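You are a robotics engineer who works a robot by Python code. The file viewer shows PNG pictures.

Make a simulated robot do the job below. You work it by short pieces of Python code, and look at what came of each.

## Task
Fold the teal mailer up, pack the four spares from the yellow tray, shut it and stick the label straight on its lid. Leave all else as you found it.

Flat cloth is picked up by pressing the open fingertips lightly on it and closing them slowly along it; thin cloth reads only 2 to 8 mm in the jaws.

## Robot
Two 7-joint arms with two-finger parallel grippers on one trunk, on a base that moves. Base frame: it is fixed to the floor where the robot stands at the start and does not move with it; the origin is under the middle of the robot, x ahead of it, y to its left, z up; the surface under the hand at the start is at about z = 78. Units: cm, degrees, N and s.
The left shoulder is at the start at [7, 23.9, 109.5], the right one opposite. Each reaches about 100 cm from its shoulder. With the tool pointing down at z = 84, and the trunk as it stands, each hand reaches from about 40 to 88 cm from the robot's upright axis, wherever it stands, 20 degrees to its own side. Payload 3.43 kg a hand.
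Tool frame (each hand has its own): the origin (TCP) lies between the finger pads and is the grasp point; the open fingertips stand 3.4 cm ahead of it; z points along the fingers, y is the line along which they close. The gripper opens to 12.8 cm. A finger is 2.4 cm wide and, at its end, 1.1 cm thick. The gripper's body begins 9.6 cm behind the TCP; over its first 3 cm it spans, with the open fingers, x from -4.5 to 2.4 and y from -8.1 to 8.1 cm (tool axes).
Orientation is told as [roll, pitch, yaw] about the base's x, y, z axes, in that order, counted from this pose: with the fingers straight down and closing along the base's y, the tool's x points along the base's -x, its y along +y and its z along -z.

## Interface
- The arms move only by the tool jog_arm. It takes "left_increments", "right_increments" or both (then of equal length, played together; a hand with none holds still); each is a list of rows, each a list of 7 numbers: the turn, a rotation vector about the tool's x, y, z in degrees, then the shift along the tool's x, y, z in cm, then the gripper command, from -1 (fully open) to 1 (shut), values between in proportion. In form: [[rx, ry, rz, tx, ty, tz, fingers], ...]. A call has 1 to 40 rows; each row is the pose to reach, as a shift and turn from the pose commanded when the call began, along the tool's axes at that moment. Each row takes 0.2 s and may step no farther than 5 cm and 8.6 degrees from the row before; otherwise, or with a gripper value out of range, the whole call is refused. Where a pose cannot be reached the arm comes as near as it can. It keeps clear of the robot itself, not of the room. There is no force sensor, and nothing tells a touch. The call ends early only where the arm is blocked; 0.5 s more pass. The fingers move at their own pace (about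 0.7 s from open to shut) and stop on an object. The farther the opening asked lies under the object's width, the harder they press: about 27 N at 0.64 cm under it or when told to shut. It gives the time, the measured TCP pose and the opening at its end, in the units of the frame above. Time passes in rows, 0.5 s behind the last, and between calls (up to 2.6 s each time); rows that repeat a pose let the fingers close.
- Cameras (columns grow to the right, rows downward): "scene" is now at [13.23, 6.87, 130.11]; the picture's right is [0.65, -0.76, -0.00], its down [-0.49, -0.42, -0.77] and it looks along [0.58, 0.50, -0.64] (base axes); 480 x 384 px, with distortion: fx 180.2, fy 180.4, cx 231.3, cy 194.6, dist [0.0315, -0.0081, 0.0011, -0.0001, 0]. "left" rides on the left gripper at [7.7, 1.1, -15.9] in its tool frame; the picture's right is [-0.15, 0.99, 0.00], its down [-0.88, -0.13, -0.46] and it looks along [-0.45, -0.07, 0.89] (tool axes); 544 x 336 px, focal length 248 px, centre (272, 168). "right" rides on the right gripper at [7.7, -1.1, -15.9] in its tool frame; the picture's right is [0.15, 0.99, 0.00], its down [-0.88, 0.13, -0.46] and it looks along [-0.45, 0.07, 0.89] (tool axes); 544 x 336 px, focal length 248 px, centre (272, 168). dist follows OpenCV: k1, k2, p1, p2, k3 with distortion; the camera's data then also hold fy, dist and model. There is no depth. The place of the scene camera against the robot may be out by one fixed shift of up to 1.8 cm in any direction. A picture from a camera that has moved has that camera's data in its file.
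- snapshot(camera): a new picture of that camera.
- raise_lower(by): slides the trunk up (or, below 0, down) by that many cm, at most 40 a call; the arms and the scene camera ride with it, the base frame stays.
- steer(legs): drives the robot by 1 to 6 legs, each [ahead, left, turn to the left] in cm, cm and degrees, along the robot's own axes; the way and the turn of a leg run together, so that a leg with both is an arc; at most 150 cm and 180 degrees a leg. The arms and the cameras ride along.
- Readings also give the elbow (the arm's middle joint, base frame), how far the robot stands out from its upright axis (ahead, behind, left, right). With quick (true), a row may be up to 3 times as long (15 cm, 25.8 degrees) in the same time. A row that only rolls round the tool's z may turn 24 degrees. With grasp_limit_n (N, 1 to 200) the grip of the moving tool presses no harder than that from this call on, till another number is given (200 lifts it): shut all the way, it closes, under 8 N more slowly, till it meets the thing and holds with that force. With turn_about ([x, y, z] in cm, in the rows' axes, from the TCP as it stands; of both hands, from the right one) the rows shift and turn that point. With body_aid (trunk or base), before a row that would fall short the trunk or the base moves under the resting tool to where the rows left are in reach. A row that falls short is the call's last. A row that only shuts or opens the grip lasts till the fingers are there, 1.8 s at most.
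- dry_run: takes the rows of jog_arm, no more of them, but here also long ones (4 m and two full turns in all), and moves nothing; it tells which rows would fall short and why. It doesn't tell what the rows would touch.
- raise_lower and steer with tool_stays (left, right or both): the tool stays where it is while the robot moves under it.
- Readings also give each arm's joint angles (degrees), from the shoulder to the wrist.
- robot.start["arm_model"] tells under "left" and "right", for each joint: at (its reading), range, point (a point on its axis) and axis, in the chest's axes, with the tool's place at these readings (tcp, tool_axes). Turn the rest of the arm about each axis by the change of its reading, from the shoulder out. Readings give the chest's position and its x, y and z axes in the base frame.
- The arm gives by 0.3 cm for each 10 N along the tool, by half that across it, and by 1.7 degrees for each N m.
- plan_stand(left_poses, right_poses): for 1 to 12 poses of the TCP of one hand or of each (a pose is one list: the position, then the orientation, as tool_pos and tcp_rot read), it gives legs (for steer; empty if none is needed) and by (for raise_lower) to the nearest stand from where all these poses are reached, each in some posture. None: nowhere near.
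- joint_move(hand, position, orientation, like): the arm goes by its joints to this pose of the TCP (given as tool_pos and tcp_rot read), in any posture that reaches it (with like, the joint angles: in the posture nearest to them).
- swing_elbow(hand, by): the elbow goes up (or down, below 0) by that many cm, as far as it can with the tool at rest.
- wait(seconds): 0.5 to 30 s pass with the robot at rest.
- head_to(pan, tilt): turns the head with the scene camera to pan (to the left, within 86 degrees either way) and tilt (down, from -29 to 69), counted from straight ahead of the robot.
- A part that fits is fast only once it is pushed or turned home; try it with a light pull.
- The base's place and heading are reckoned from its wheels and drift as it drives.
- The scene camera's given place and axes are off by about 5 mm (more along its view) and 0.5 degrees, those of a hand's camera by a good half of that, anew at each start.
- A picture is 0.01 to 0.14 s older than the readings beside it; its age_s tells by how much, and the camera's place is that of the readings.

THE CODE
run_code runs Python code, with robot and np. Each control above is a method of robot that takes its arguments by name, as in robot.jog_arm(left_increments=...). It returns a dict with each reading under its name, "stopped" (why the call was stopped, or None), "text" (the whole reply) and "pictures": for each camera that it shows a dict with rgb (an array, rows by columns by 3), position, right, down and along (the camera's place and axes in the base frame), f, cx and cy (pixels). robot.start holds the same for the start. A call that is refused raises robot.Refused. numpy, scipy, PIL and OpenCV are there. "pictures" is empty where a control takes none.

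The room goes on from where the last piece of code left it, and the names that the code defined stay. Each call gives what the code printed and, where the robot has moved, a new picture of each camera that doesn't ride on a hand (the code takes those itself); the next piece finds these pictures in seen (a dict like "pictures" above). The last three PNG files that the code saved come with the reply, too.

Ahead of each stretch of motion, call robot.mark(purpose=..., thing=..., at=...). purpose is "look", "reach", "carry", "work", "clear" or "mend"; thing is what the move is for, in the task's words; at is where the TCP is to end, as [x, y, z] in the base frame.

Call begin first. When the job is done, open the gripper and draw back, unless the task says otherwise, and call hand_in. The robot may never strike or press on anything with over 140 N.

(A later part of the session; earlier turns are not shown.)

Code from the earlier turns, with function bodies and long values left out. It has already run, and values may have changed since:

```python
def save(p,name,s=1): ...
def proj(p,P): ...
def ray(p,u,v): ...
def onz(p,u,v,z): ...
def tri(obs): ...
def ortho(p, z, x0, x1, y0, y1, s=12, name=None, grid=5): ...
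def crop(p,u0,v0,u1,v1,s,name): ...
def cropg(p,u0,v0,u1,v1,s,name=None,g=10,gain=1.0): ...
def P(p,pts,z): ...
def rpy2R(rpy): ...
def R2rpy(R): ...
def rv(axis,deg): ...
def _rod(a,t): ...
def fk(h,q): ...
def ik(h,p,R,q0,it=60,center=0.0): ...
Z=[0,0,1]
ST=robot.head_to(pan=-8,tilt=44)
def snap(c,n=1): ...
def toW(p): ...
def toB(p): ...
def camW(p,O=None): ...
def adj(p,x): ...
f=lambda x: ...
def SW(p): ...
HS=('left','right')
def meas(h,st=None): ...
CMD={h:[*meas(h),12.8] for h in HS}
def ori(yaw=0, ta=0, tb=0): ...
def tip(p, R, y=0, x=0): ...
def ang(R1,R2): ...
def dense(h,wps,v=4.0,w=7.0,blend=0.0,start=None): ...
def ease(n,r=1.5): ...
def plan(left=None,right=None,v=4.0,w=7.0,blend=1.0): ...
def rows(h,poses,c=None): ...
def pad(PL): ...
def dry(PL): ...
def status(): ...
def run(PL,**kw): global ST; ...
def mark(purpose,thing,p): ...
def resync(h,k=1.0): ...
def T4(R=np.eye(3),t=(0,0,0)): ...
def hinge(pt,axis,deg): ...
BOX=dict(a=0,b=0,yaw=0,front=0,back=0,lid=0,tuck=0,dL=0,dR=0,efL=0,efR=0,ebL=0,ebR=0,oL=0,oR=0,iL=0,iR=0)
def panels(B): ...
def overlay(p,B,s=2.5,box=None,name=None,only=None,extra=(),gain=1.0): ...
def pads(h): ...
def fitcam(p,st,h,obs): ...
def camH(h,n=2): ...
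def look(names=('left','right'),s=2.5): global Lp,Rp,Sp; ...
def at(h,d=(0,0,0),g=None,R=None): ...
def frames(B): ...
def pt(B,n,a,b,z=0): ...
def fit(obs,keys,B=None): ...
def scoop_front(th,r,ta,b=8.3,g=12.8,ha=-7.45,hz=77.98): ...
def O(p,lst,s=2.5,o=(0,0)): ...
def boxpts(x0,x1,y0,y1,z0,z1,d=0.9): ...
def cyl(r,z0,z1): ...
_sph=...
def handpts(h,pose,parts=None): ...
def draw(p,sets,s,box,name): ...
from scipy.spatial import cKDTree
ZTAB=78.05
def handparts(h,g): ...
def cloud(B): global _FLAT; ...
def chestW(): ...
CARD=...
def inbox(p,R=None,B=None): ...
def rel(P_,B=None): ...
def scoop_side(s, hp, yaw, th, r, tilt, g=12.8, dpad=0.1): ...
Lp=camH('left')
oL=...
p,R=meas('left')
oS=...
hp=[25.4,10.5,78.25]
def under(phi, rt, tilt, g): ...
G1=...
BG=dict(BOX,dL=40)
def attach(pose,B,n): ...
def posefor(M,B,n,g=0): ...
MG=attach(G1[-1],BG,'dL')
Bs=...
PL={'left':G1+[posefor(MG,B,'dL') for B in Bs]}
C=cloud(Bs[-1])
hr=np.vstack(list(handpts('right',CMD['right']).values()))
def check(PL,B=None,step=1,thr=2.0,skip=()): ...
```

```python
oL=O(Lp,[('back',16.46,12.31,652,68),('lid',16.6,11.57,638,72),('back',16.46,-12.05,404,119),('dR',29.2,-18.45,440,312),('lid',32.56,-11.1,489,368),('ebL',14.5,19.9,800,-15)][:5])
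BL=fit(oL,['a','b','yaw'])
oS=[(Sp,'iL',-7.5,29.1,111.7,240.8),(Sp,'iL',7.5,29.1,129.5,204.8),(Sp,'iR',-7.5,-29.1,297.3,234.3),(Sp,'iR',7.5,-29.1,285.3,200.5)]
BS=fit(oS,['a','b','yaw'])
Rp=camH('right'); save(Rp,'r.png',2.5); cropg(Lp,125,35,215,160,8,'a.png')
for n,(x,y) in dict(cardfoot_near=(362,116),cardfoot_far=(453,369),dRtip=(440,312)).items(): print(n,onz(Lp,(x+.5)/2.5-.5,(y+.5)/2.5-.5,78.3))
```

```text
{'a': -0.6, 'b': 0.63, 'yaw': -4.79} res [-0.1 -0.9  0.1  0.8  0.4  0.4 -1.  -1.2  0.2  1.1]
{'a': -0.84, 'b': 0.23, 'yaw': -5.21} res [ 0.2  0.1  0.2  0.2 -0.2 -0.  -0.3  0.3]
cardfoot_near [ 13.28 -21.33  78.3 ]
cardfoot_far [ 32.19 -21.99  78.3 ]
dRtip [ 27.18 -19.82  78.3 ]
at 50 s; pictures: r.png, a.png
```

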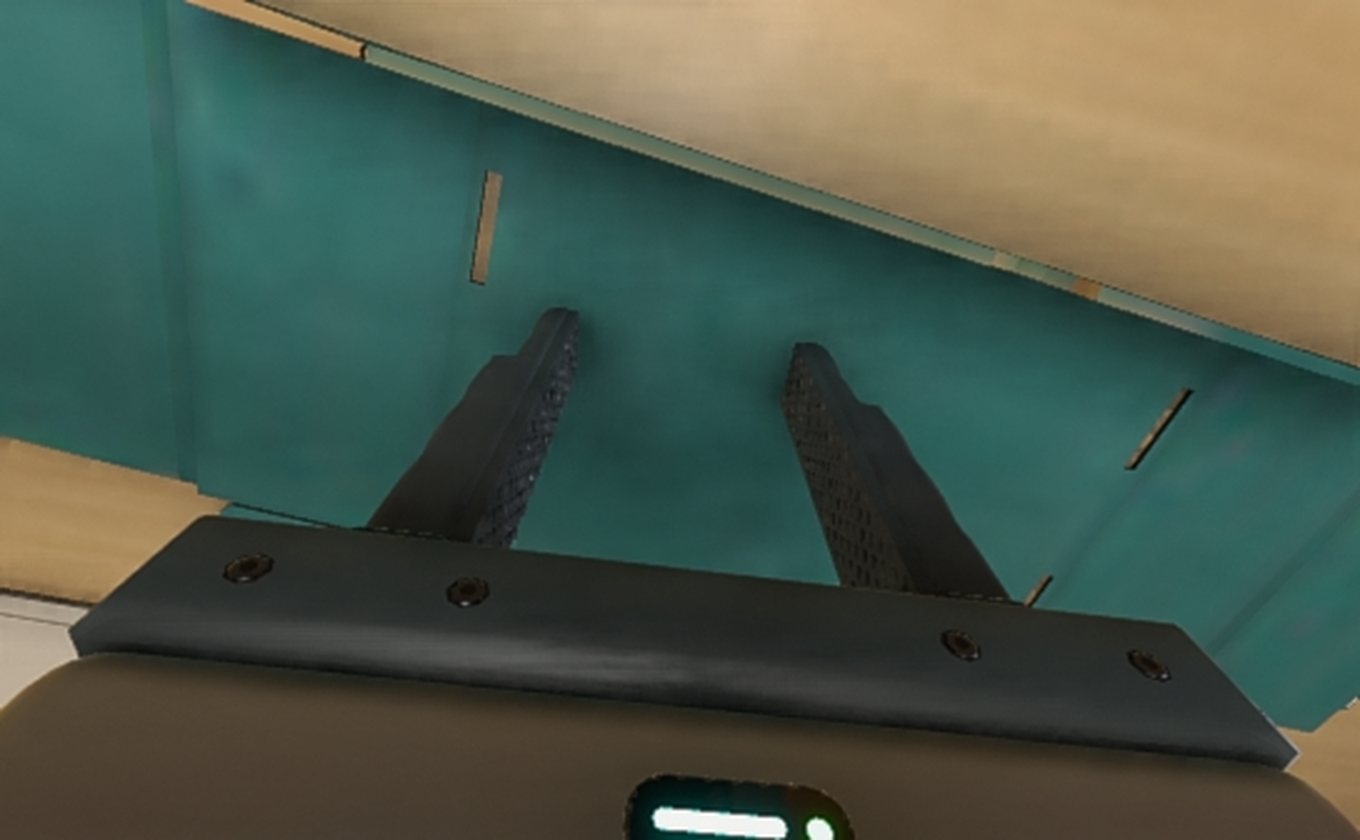

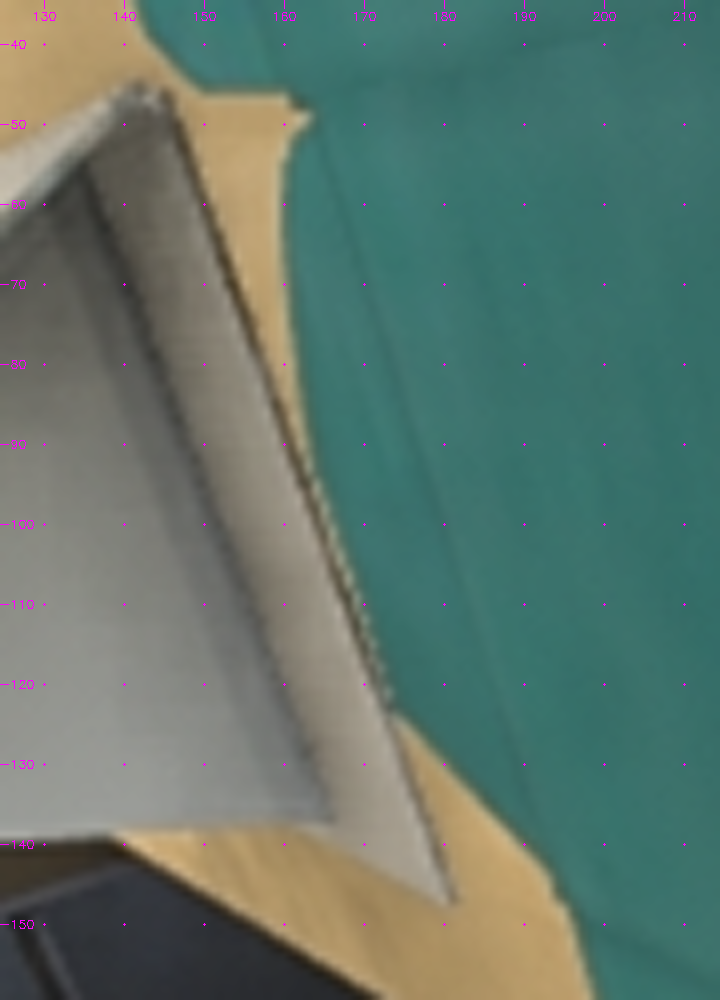

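```python
BOX.update(a=-0.7,b=0.45,yaw=-5.05,dL=39)
pm,Rm=meas('left'); MG=attach([pm,Rm],BOX,'dL')
B1=dict(BOX,a=-1.5,b=2.5,yaw=0.0)
def mixB(Ba,Bb,s): return {k:Ba.get(k,0)+(Bb.get(k,0)-Ba.get(k,0))*s for k in set(Ba)|set(Bb)}
ss=[0,0.1,0.35,0.65,0.9,1,1,1,1]
Bs=[mixB(BOX,B1,s) for s in ss]
hr0=CMD['right'][0].copy(); hr1=np.array([-4.0,-2.6,82.1])
PL={'left':[posefor(MG,B,'dL') for B in Bs],
    'right':[[np.r_[(hr0+(hr1-hr0)*s)[:2],z],ori(3.7*(1-s)),7+2*s] for s,z in zip(ss,[81.9,82.1,82.1,82.1,82.1,82.1,81.8,81.3,81.05])]}
check(PL,Bs,skip=('dL','base'))
mark('work','teal mailer: drawn square, clear of the card',PL['left'][-1][0])
if 'every row' in dry(PL)['text']:
    run(PL); look(('right',)); BOX.update(B1); overlay(Sp,BOX,6,(95,140,305,270),'a.png')
```

```text
2 l IK e0.4 m0 q[ 80   9 -61   2 112 -93 -14]
3 l IK e1.0 m0 q[ 80  10 -61   2 112 -94 -14]
4 l IK e1.4 m0 q[ 80  11 -61   2 112 -95 -13]
5 l IK e1.6 m0 q[ 80  12 -61   2 112 -95 -13]
6 l IK e1.6 m0 q[ 80  12 -61   2 112 -95 -13]
7 l IK e1.6 m0 q[ 80  12 -61   2 113 -95 -13]
8 l IK e1.6 m0 q[ 80  12 -61   2 113 -95 -13]; r.f+-table -0.4; r.f--table -0.4
end q {'left': (array([ 80,  12, -61,   2, 113, -95, -13]), array([ -6.,  29., 104.])), 'right': (array([ 81,  20, -86, 111, -98,  94, -90]), array([ -7., -36., 103.]))}
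9 rows; every row is in reach
["left joints allow a turn about the tool's z of: [180.0, -170.0]", "right joints allow a turn about the tool's z of: [260.0, -80.0]"]
left p [23.76 19.49 82.59] err [0.07 0.03 0.07] rot err [ 0.  -0.2  0.1] w 0.2 q [ 70  28 -58  44 112 -82   8] elb [-11.  41.  98.]
right p [-4.12 -2.43 81.67] err [-0.12  0.17  0.62] rot err [-0.  -0.2 -0.2] w 9.01 q [ 81  20 -86 112 -98  94 -88] elb [ -7. -36. 104.]
t 52.6 chest z 109.41
at 53 s; pictures: scene, r.png, a.png
```

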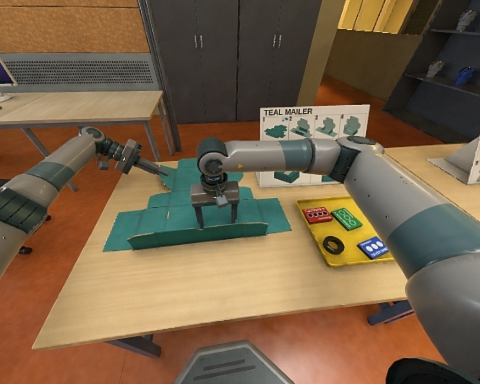

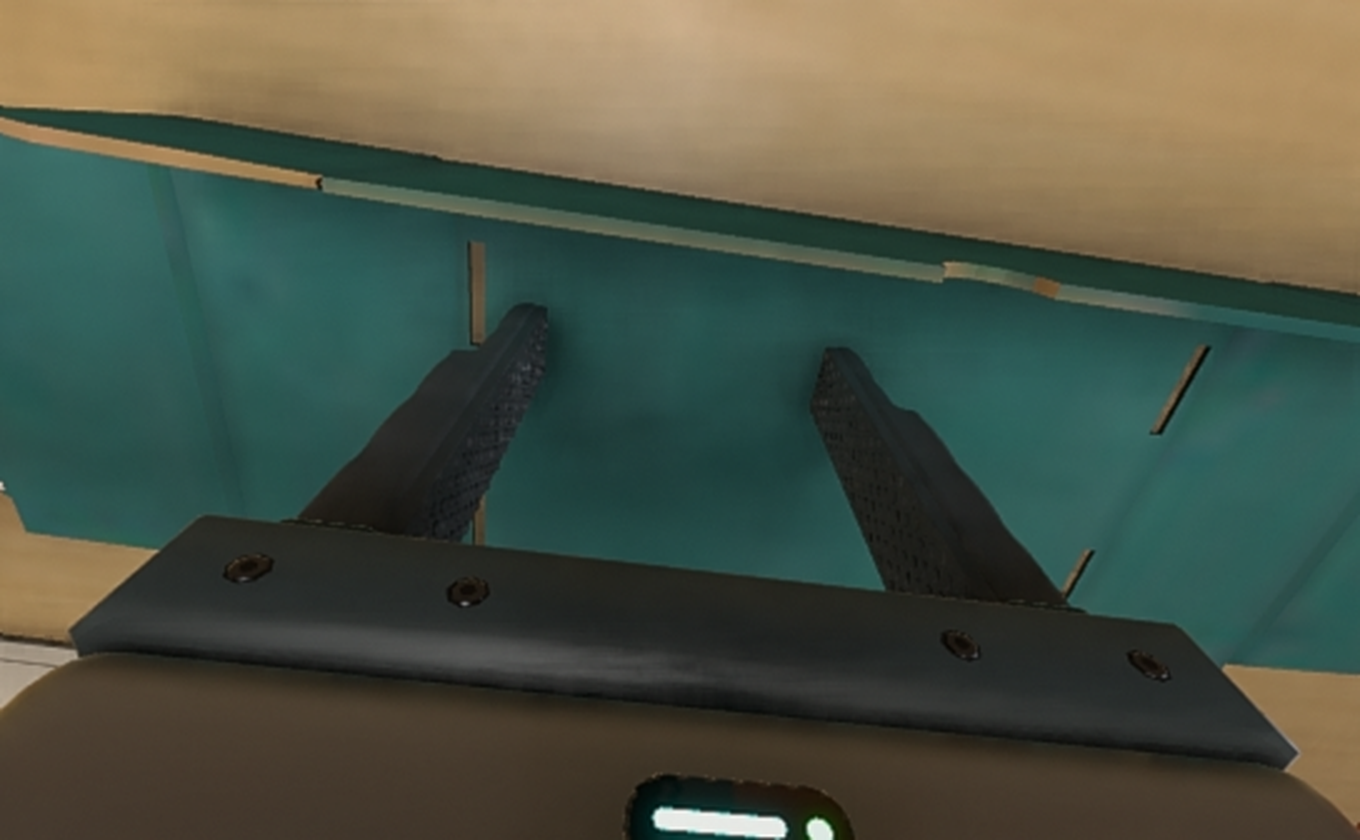

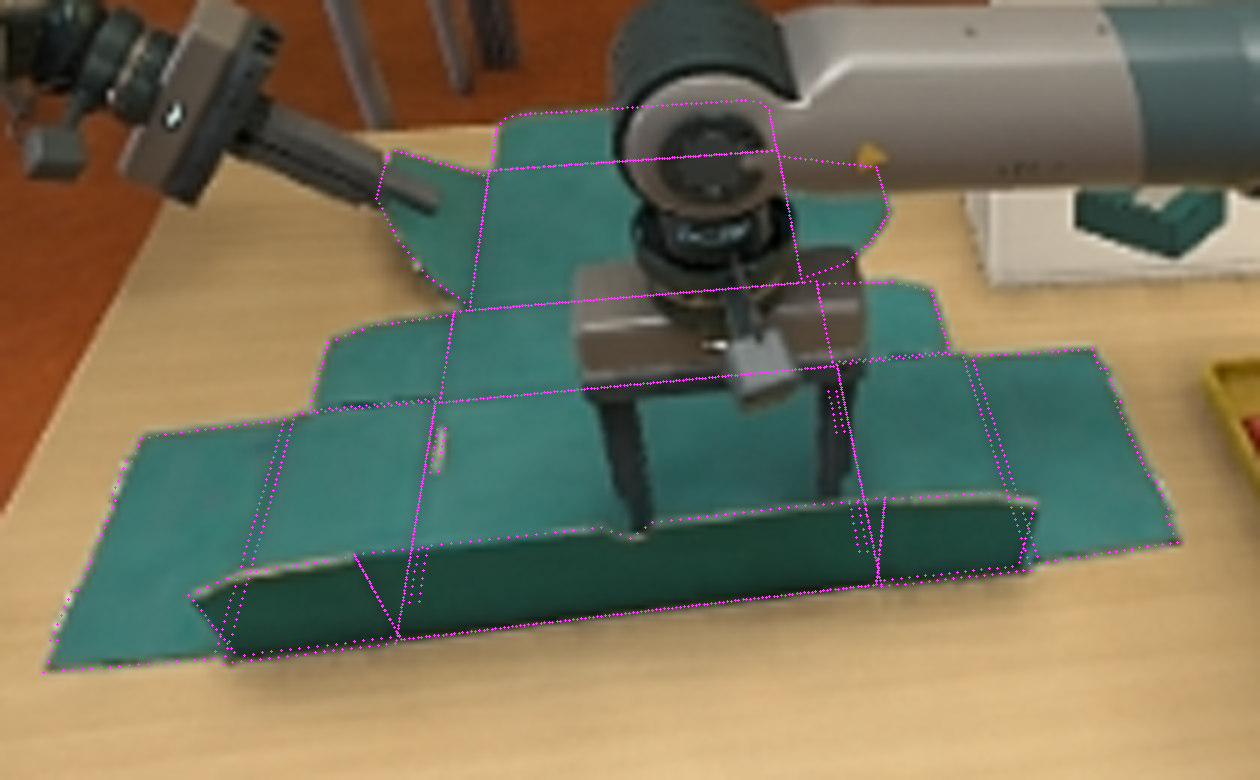

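```python
oR=O(Rp,[('base',-5.95,-11.85,476,242),('base',-2.65,-11.85,478,344),('base',-5.95,11.85,1205,347),('base',-2.65,11.85,1156,434),('base',2.65,11.85,1090,550),('iR',7.5,-29.1,24,530)])
BR=fit(oR,['a','b','yaw'])
BOX.update(a=(BR['a']-1.5)/2,b=(BR['b']+2.5)/2,yaw=BR['yaw']/2)
MG=attach(CMD['left'],BOX,'dL')
def bk(t,l=0): return dict(BOX,back=t,lid=l)
Bs=[bk(t) for t in (3,9,16.5,24,31.5,39,46.5,54,61.5,69,76.5,83,88)]
PL={'left':[posefor(MG,B,'dL') for B in Bs]}
check(PL,Bs,skip=('dL',)); dry(PL)
mark('work','teal mailer: back wall',PL['left'][-1][0])
run({'left':PL['left'][:8]}); look(()); overlay(Sp,Bs[7],5,(85,100,305,270),'a.png')
```

```text
{'a': -1.13, 'b': 2.67, 'yaw': 0.03} res [ 0.6 -0.   0.1 -0.5 -1.  -0.3 -0.9 -0.4 -0.8 -0.1  2.1 -1. ]
end q {'left': (array([ 32,  66, -44, 126,  77,  -5,  -7]), array([-36.,  62.,  94.]))}
13 rows; every row is in reach
["left joints allow a turn about the tool's z of: [180.0, -170.0]"]
left p [13.18 19.52 94.26] err [-0.13  0.07 -0.2 ] rot err [ 0.1 -0.4  0.6] w 0.2 q [ 53  55 -49 108  93 -38   8] elb [-26.  57.  95.]
right p [-4.17 -2.43 81.71] err [-0.17  0.17  0.66] rot err [ 0.  -0.2  0.1] w 9.0 q [ 81  21 -86 112 -98  94 -89] elb [ -7. -36. 103.]
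t 54.6 chest z 109.38
at 55 s; pictures: scene, a.png
```

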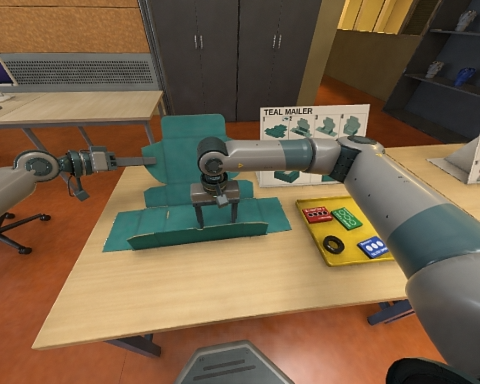

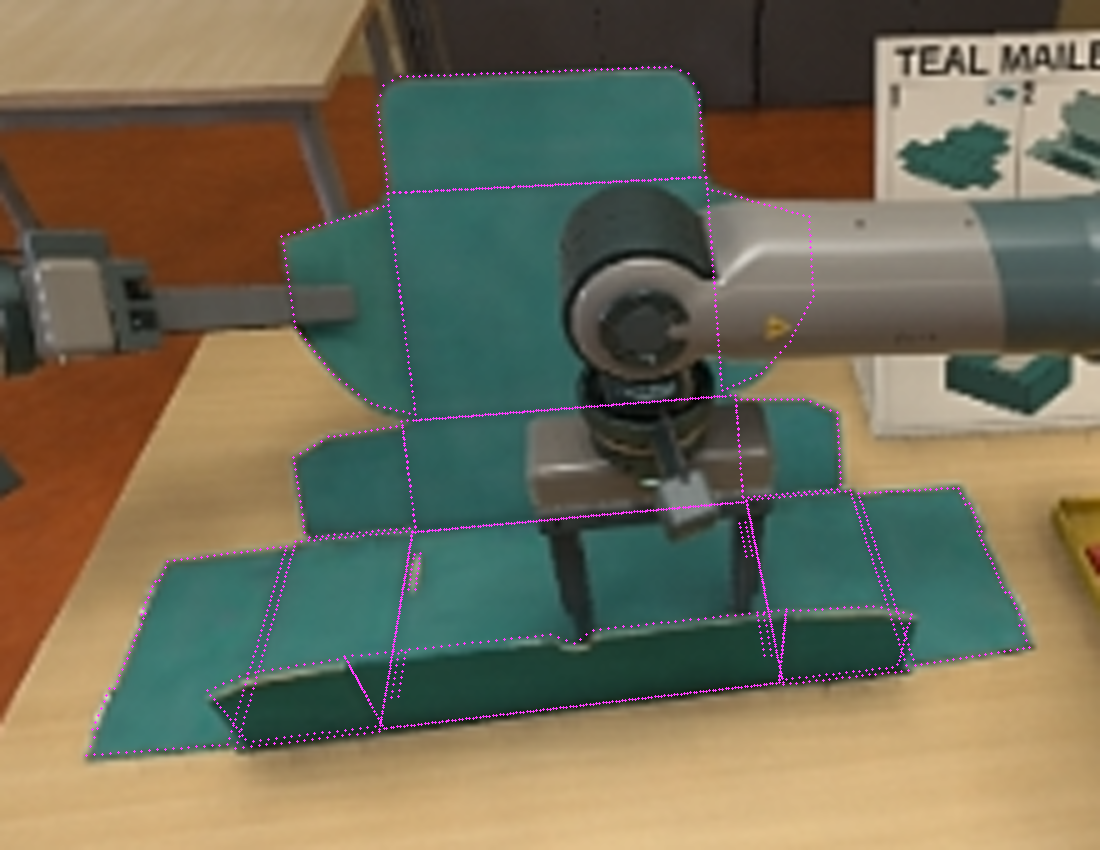

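```python
def lean_right(ta,z=None):
    R=ori(0,ta=ta); return [RP0-R@np.array([1.2,0,3.4]),R,9.0]
RP0=CMD['right'][0]+CMD['right'][1]@np.array([1.2,0,3.4])
Bs=[bk(*t) for t in ((59,0),(66,0),(73.5,0),(81,0),(88,0),(95,-3),(103,-9),(111,-16),(117,-22))]
PL={'left':[posefor(MG,B,'dL') for B in Bs],'right':[lean_right(t) for t in (1,3,6,9,11,12,12,12,12)]}
Be=[bk(*t) for t in ((125,-30),(133,-38),(139,-44),(142,-47))]
check({'left':PL['left']+[posefor(MG,B,'dL') for B in Be],'right':PL['right']},Bs+Be,skip=('dL','base'))
if 'every row' in dry(PL)['text']:
    run(PL); look(('left',)); overlay(Sp,Bs[-1],5,(85,80,305,270),'a.png')
```

```text
0 r.f+-table -0.4; r.f--table -0.4
1 r.f+-table -0.4; r.f--table -0.4
2 r.f+-table -0.4; r.f--table -0.4
3 r.f+-table -0.4; r.f--table -0.4
4 r.f+-table -0.4; r.f--table -0.4
5 r.f+-table -0.4; r.f--table -0.4
6 r.f+-table -0.4; r.f--table -0.4
7 r.f+-table -0.4; r.f--table -0.4
8 r.f+-table -0.4; r.f--table -0.4
9 r.f+-table -0.4; r.f--table -0.4
10 r.f+-table -0.4; r.f--table -0.4
11 r.f+-table -0.4; r.f--table -0.4
12 r.f+-table -0.4; r.f--table -0.4
end q {'left': (array([ 14,  70, -39, 133,  74,   8, -19]), array([-42.,  63.,  94.])), 'right': (array([  82,   20,  -89,  120, -110,   94,  -81]), array([ -7., -36., 103.]))}
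9 rows; every row is in reach
["left joints allow a turn about the tool's z of: [360.0, -200.0]", "right joints allow a turn about the tool's z of: [260.0, -100.0]"]
left p [-1.89 19.93 94.01] err [0.02 0.47 0.09] rot err [-0.1 -1.7  1. ] w 0.2 q [ 15  66 -34 131  69   2 -12] elb [-41.  62.  92.]
right p [-5.06 -2.48 81.74] err [-0.33  0.12  0.51] rot err [-0.1  0.2  0.5] w 9.0 q [  82   21  -88  122 -109   95  -80] elb [ -7. -36. 104.]
t 56.8 chest z 109.32
at 57 s; pictures: scene, l.png, a.png
```

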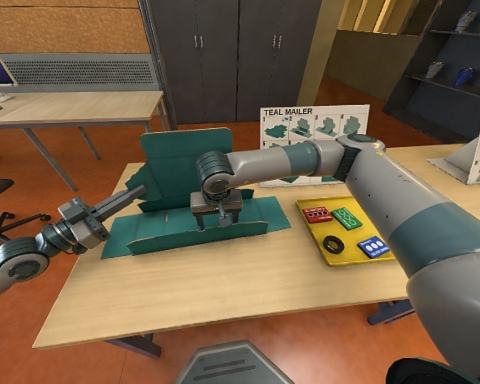

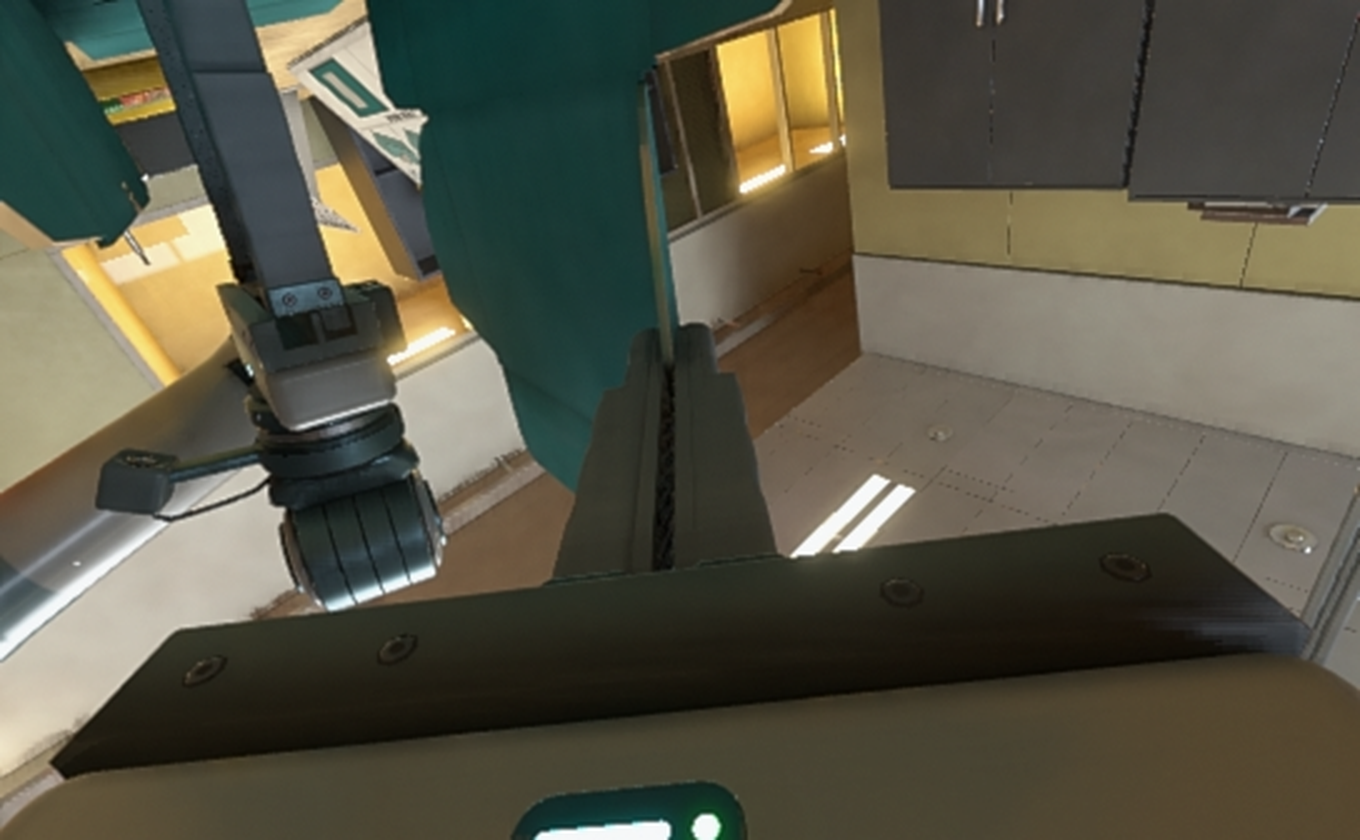

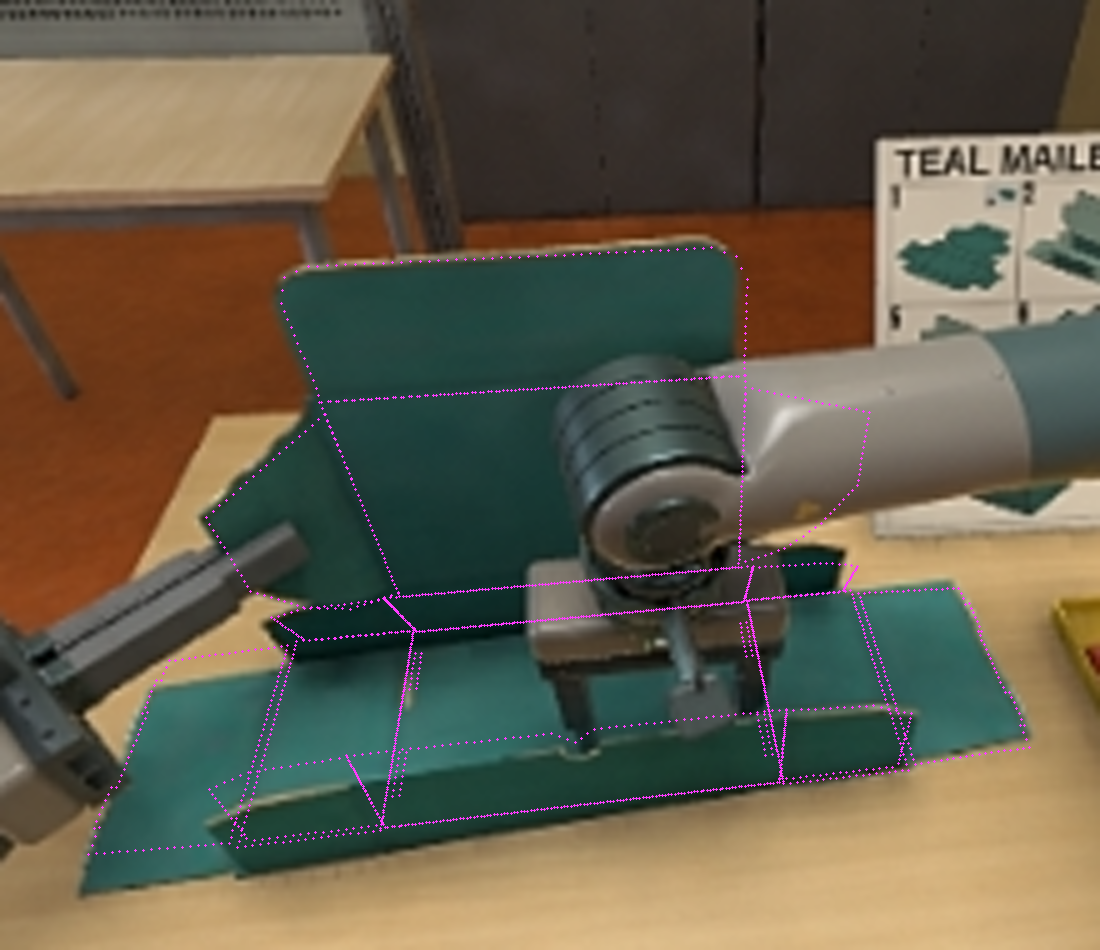

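```python
Rp=camH('right'); save(Rp,'r.png',2.5)
cropg(Sp,95,120,300,265,6,'a.png',gain=1.4); cropg(Lp,0,0,330,200,4,'b.png',gain=1.8)
```

```text
at 57 s; pictures: r.png, a.png, b.png
```

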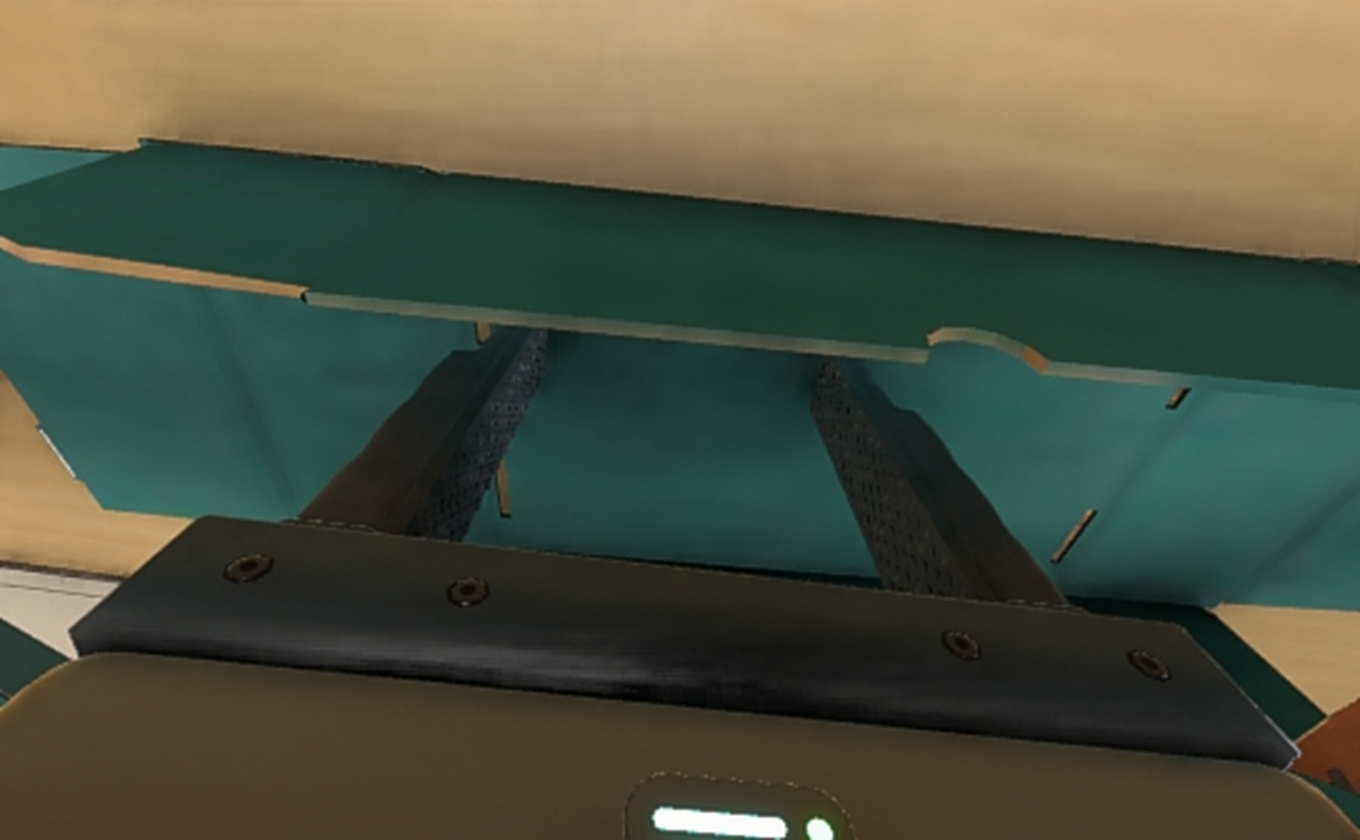

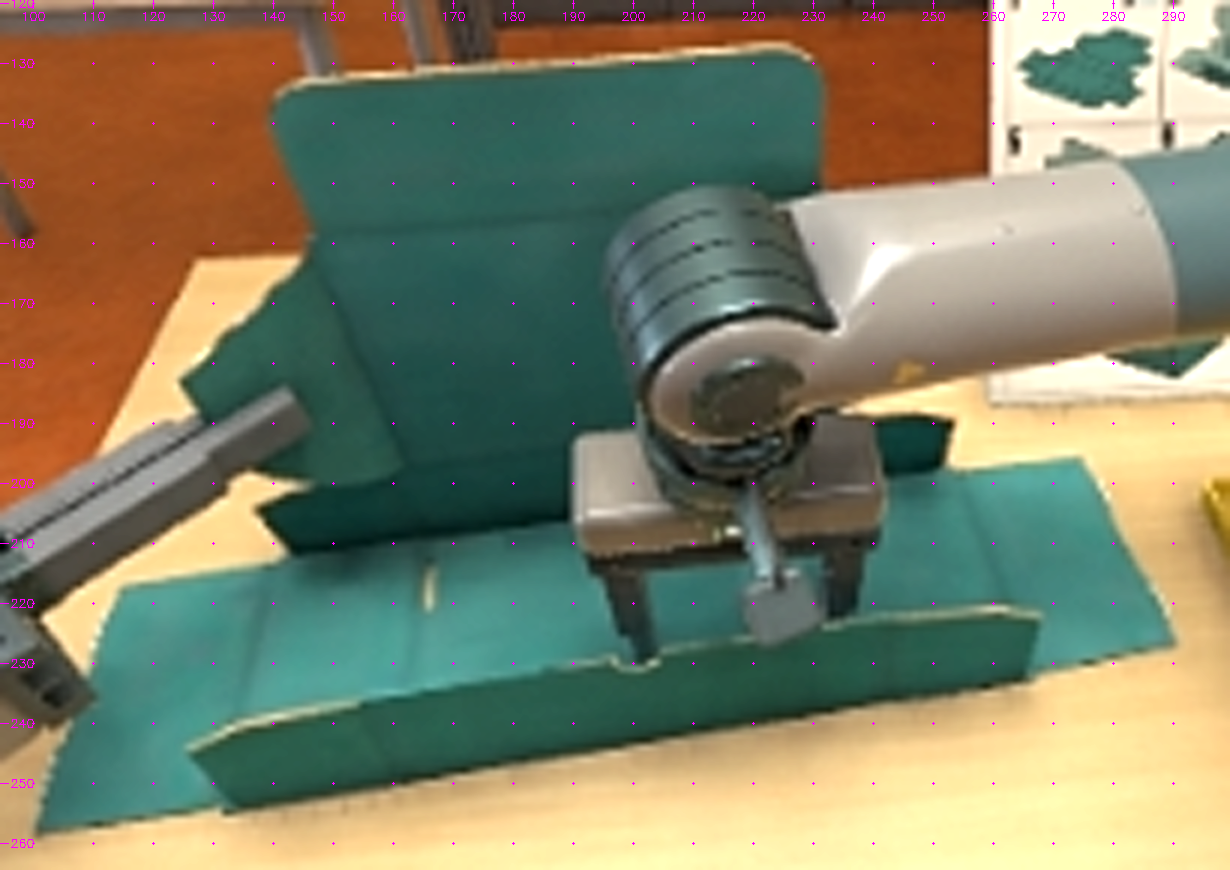

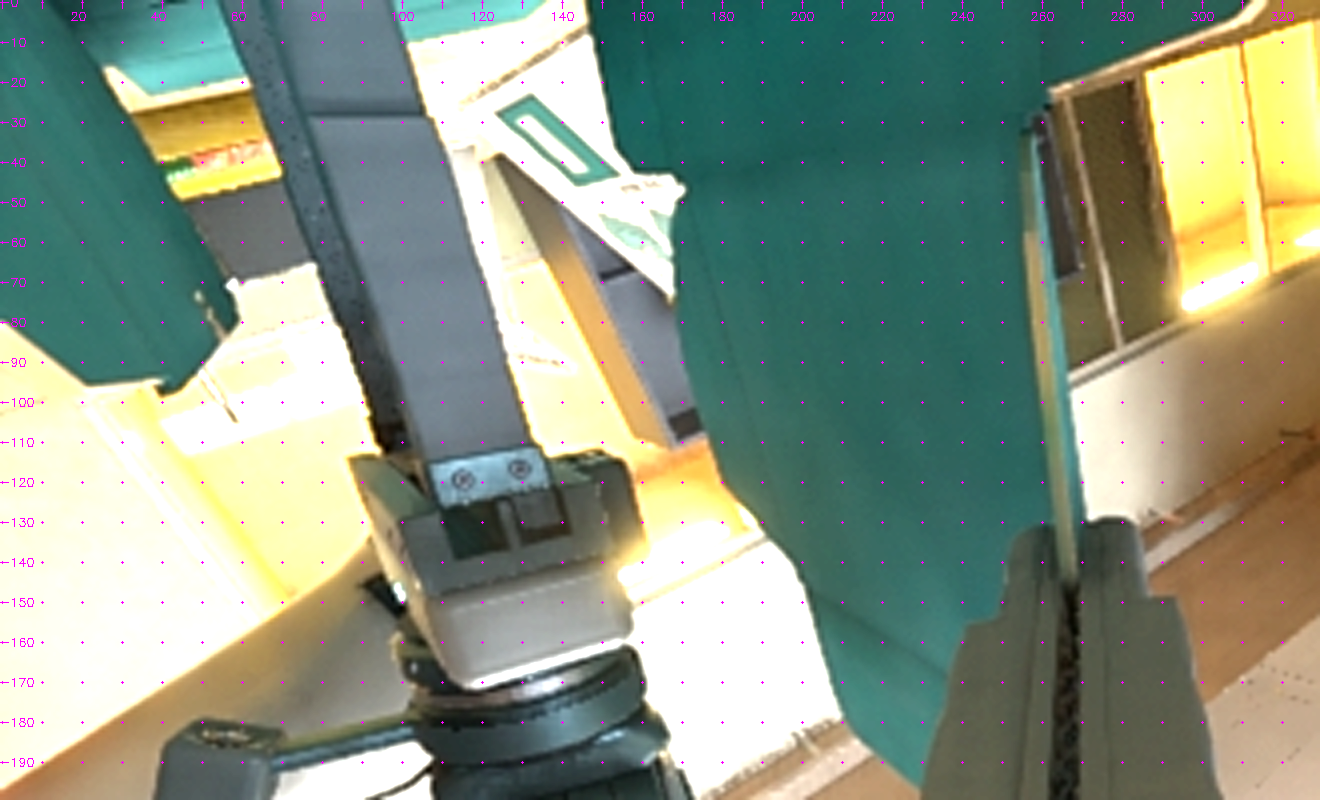

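```python
oR=O(Rp,[('base',-2.65,-11.85,485,343),('base',5.95,-11.85,506,517),('base',-2.65,11.85,1171,408),('base',2.65,11.85,1092,510),('base',5.95,11.85,1056,561),('iR',7.5,-29.1,102,509),('front',-16.15,-12.2,306,305),('front',-16.15,-1.18,926,363),('front',-16.15,1.18,1042,375)])
oS=[(Sp,'iL',-7.5,29.1,100.5,258.2),(Sp,'iL',7.5,29.1,114.3,217.8),(Sp,'iR',-7.5,-29.1,290.5,226.7),(Sp,'iR',7.5,-29.1,274.8,195.8),(Sp,'ebL',14.4,19.9,137.3,204.3),(Sp,'ebR',14.4,-19.9,253,189.8),(Sp,'dL',29.1,18.6,124.3,183),(Sp,'lid',32.4,11.2,146.3,158.3)]
oL=[(Lp,'back',16.35,-12.2,167.3,43.3),(Lp,'lid',16.5,-11.3,170.7,47),(Lp,'back',16.35,12.2,262.3,26),(Lp,'ebL',15.7,17.4,311,5),(Lp,'dR',29.1,-18.6,181,121),(Lp,'lid',32.4,-11.2,200.5,143.5)]
B2=fit(oR+oS+oL,['a','b','yaw','front','back','lid','dL'],bk(105,-10))
B3=fit(oR+oS+oL,['a','b','yaw','front','back','lid','dL','pitch','roll','dz'],B2)
```

```text
{'a': -1.85, 'b': 2.84, 'yaw': 3.18, 'front': 86.71, 'back': 102.51, 'lid': -5.49, 'dL': 42.71} res [ 0.6  0.9  0.5  0.1 -1.   1.4 -0.3  1.5 -1.3  1.5  1.4 -1.2 -0.  -0.4 -1.2  0.7  3.   0.9 -0.4 -1.1  0.1 -1.2 -0.9 -0.5 -1.1 -0.4 -1.1 -1.9  0.1 -1.9  0.6
 -0.8 -0.7 -1.5  2.3  4.3  1.   1.4 -0.6  6.1 -2.4  7.3 -0.2 -0.2 -0.4  1.9]
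{'a': -1.89, 'b': 2.83, 'yaw': 3.21, 'front': 86.4, 'back': 102.33, 'lid': -4.5, 'dL': 40.84, 'pitch': 0.69, 'roll': -0.36, 'dz': -0.17} res [ 0.6  0.1  0.7 -1.3 -2.3 -0.5 -1.5 -0.8 -2.5 -1.1  1.8 -1.8  0.7  0.2 -1.1  0.3  2.8  0.3  0.  -0.5  0.7 -0.3 -0.8 -0.6 -1.1 -0.2 -0.8 -1.2 -0.  -1.8  0.2
 -0.2 -0.8 -0.4  2.4  3.   1.2  0.  -0.6  1.4 -2.1  0.5  0.1 -0.8 -0.2  1.1]
at 57 s; pictures: none, as the robot has not moved
```

```python
BOX.update(a=-1.87,b=2.83,yaw=3.2,front=87,back=102.4,lid=-5,dL=41.5)
pm,Rm=meas('left'); MG=attach([pm,Rm],BOX,'dL'); print(MG)
def lp(back,lid,dL,dz=0):
    B=dict(BOX,back=back,lid=lid,dL=dL); q=posefor(MG,B,'dL'); q[0]=q[0]+[0,0,dz]; return B,q
S_a=[lp(*x) for x in ((102.5,-3.5,40,0),(103,-2,34,0),(104,-2,26.5,-0.05),(105.5,-2,19,-0.1),(107,-2,11.5,-0.15),(109,-2,5,-0.25),(110,-2,1,-0.3))]
pr,Rr=inbox([-1.5,-25,78.3],ori(0,ta=4,tb=10))
hold=[tip(pr,Rr,y=-1.6),Rr,2.0]; hold_p=[hold[0]+[0,0,-0.6],Rr,2.0]
PR=plan(right=[(CMD['right'][0]+[0,-1,2.2],None,7),(hold[0]+[0,1.5,1.8],Rr,2.0),(hold_p[0],Rr,2.0,1.2)],blend=0.7)['right']
S_b=[lp(*x) for x in ((114,-2,0,-0.3),(121,-2,0,-0.3),(128,-2,0,-0.3),(134,-2,0,-0.3),(138,-2,0,-0.3),(138.5,-2,0,-0.3))]
seqL=S_a+[S_a[-1]]*len(PR)+S_b
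PL={'left':[q for B,q in seqL],'right':[at('right')]*len(S_a)+PR}
check(PL,[B for B,q in seqL],skip=('l.dL','base','iR')); dry(PL);
```

```text
[[-1.   -0.02  0.01 24.63]
 [-0.01 -0.08 -1.   18.49]
 [ 0.02 -1.    0.08 -0.62]
 [ 0.    0.    0.    1.  ]]
0 r.f+-table -0.4; r.f--table -0.4
1 r.f+-table -0.4; r.f--table -0.4
2 r.f+-table -0.4; r.f--table -0.4
3 r.f+-table -0.4; r.f--table -0.4
4 r.f+-table -0.4; r.f--table -0.4
5 r.f+-table -0.4; r.f--table -0.4
6 r.f+-table -0.4; r.f--table -0.4
7 r.wrist-tuck 1.8
8 r.wrist-tuck 0.9
9 r.body-lid 1.3; r.body-dR 1.5; r.wrist-tuck 1.0
10 r.body-lid 0.6; r.body-tuck 1.8; r.body-dR 0.6; r.wrist-dR 1.6
11 r.body-dR 0.1; r.wrist-dR 2.0
12 r.body-dR 0.2
13 r.body-dR 0.1
14 r.f+-oR 0.7; r.body-dR 0.6
15 r.f+-oR 0.7; r.f--table -0.5; r.body-dR 0.9
16 r.f+-oR 0.7; r.f--table -0.5; r.body-dR 0.3
17 r.f+-oR 0.7; r.f--table -0.5; r.body-dR 0.2
18 r.f+-oR 0.7; r.f--table -0.5; r.body-dR 0.3
19 r.f+-oR 0.7; r.f--table -0.5; r.body-dR 0.4
20 r.f+-oR 0.7; r.f--table -0.5; r.body-dR 0.9
21 r.f+-oR 0.7; r.f--table -0.5; r.body-dR 1.1
end q {'left': (array([ 65,  70, -88, 108,  -4,  52,  24]), array([-33.,  63., 102.])), 'right': (array([  78,   51,  -82,  120,  -97,   82, -114]), array([-19., -56., 104.]))}
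22 rows; every row is in reach
at 57 s; pictures: scene
```

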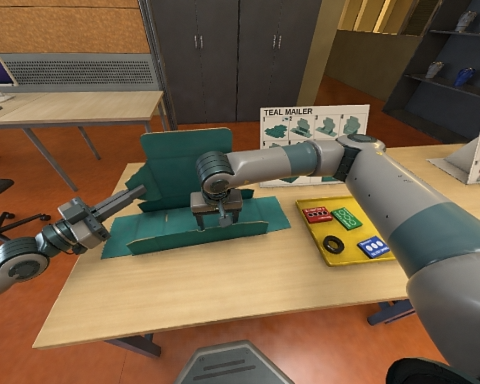

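```python
BOX.update(dL=37); MG=attach([pm,Rm],BOX,'dL'); print(MG)
S_a=[lp(*x) for x in ((102.5,-3.5,35.5,0),(103,-2,30,0),(103.5,-2,23,-0.05),(104.5,-2,16,-0.1),(106,-2,9,-0.18),(107.5,-2,3,-0.25),(108,-2,0,-0.3))]
pr,Rr=inbox([-1.0,-27.3,78.3],ori(0,ta=8,tb=13))
hold=[tip(pr,Rr,y=-1.0,x=1.2),Rr,0.5]; hold_p=[hold[0]+[0,0,-0.6],Rr,0.5]
PR=plan(right=[(CMD['right'][0]+[-0.8,-1,2.0],ori(0,ta=13),7),([-5.5,-17,83.3],ori(2,ta=14,tb=8),2),(hold[0]+[0,0.5,1.5],Rr,0.5),(hold_p[0],Rr,0.5,1.2)],blend=0.7)['right']
S_b=[lp(*x) for x in ((112,-2,0,-0.3),(119,-2,0,-0.3),(126.5,-2,0,-0.3),(133,-2,0,-0.3),(138,-2,0,-0.3),(139,-2,0,-0.3))]
seqL=S_a+[S_a[-1]]*len(PR)+S_b
PL={'left':[q for B,q in seqL],'right':[at('right')]*len(S_a)+PR}
check(PL,[B for B,q in seqL],skip=('l.dL','base','iR')); dry(PL);
```

```text
[[-1.   -0.02  0.01 24.63]
 [-0.01  0.   -1.   18.51]
 [ 0.02 -1.   -0.   -0.05]
 [ 0.    0.    0.    1.  ]]
0 r.f+-table -0.4; r.f--table -0.4
1 r.f+-table -0.4; r.f--table -0.4
2 r.f+-table -0.4; r.f--table -0.4
3 r.f+-table -0.4; r.f--table -0.4
4 r.f+-table -0.4; r.f--table -0.4
5 r.f+-table -0.4; r.f--table -0.4
6 r.f+-table -0.4; r.f--table -0.4
15 r.f--table -0.4
16 r.f--table -0.4
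17 r.f--table -0.4
18 r.f--table -0.4
19 r.f--table -0.4
20 r.f--table -0.4
21 r.f--table -0.4
end q {'left': (array([ 60,  71, -87, 110,   1,  50,  17]), array([-34.,  63., 101.])), 'right': (array([  78,   56,  -83,  119,  -98,   75, -119]), array([-22., -58., 104.]))}
22 rows; every row is in reach
at 57 s; pictures: scene
```

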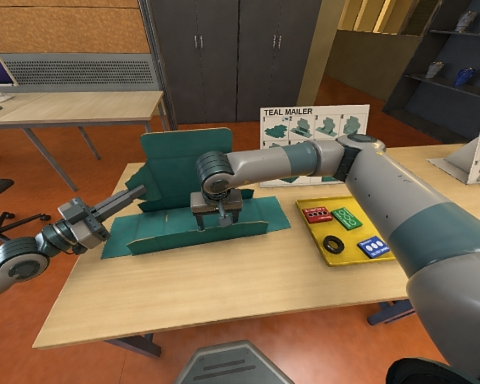

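```python
n1=len(S_a)+len(PR)
mark('work','teal mailer: back wall',S_b[-1][1][0])
run({h:v[:n1] for h,v in pad(PL).items()}); look(('left','right')); overlay(Sp,S_a[-1][0],5,(75,90,305,270),'a.png',gain=1.3)
```

```text
["left joints allow a turn about the tool's z of: [280.0, -140.0]", "right joints allow a turn about the tool's z of: [290.0, -50.0]"]
left p [ 0.33 21.53 93.84] err [-0.08  0.03  0.02] rot err [-0.1 -0.5 -0.2] w 0.16 q [ 70  66 -88 101   1  53  55] elb [-29.  61. 103.]
right p [ -0.77 -24.65  81.92] err [-0.13 -0.39  0.55] rot err [-0.1 -0.   0.1] w 0.53 q [  78   57  -82  120  -98   76 -119] elb [-23. -59. 104.]
t 60.5 chest z 109.5
at 61 s; pictures: scene, l.png, r.png, a.png
```

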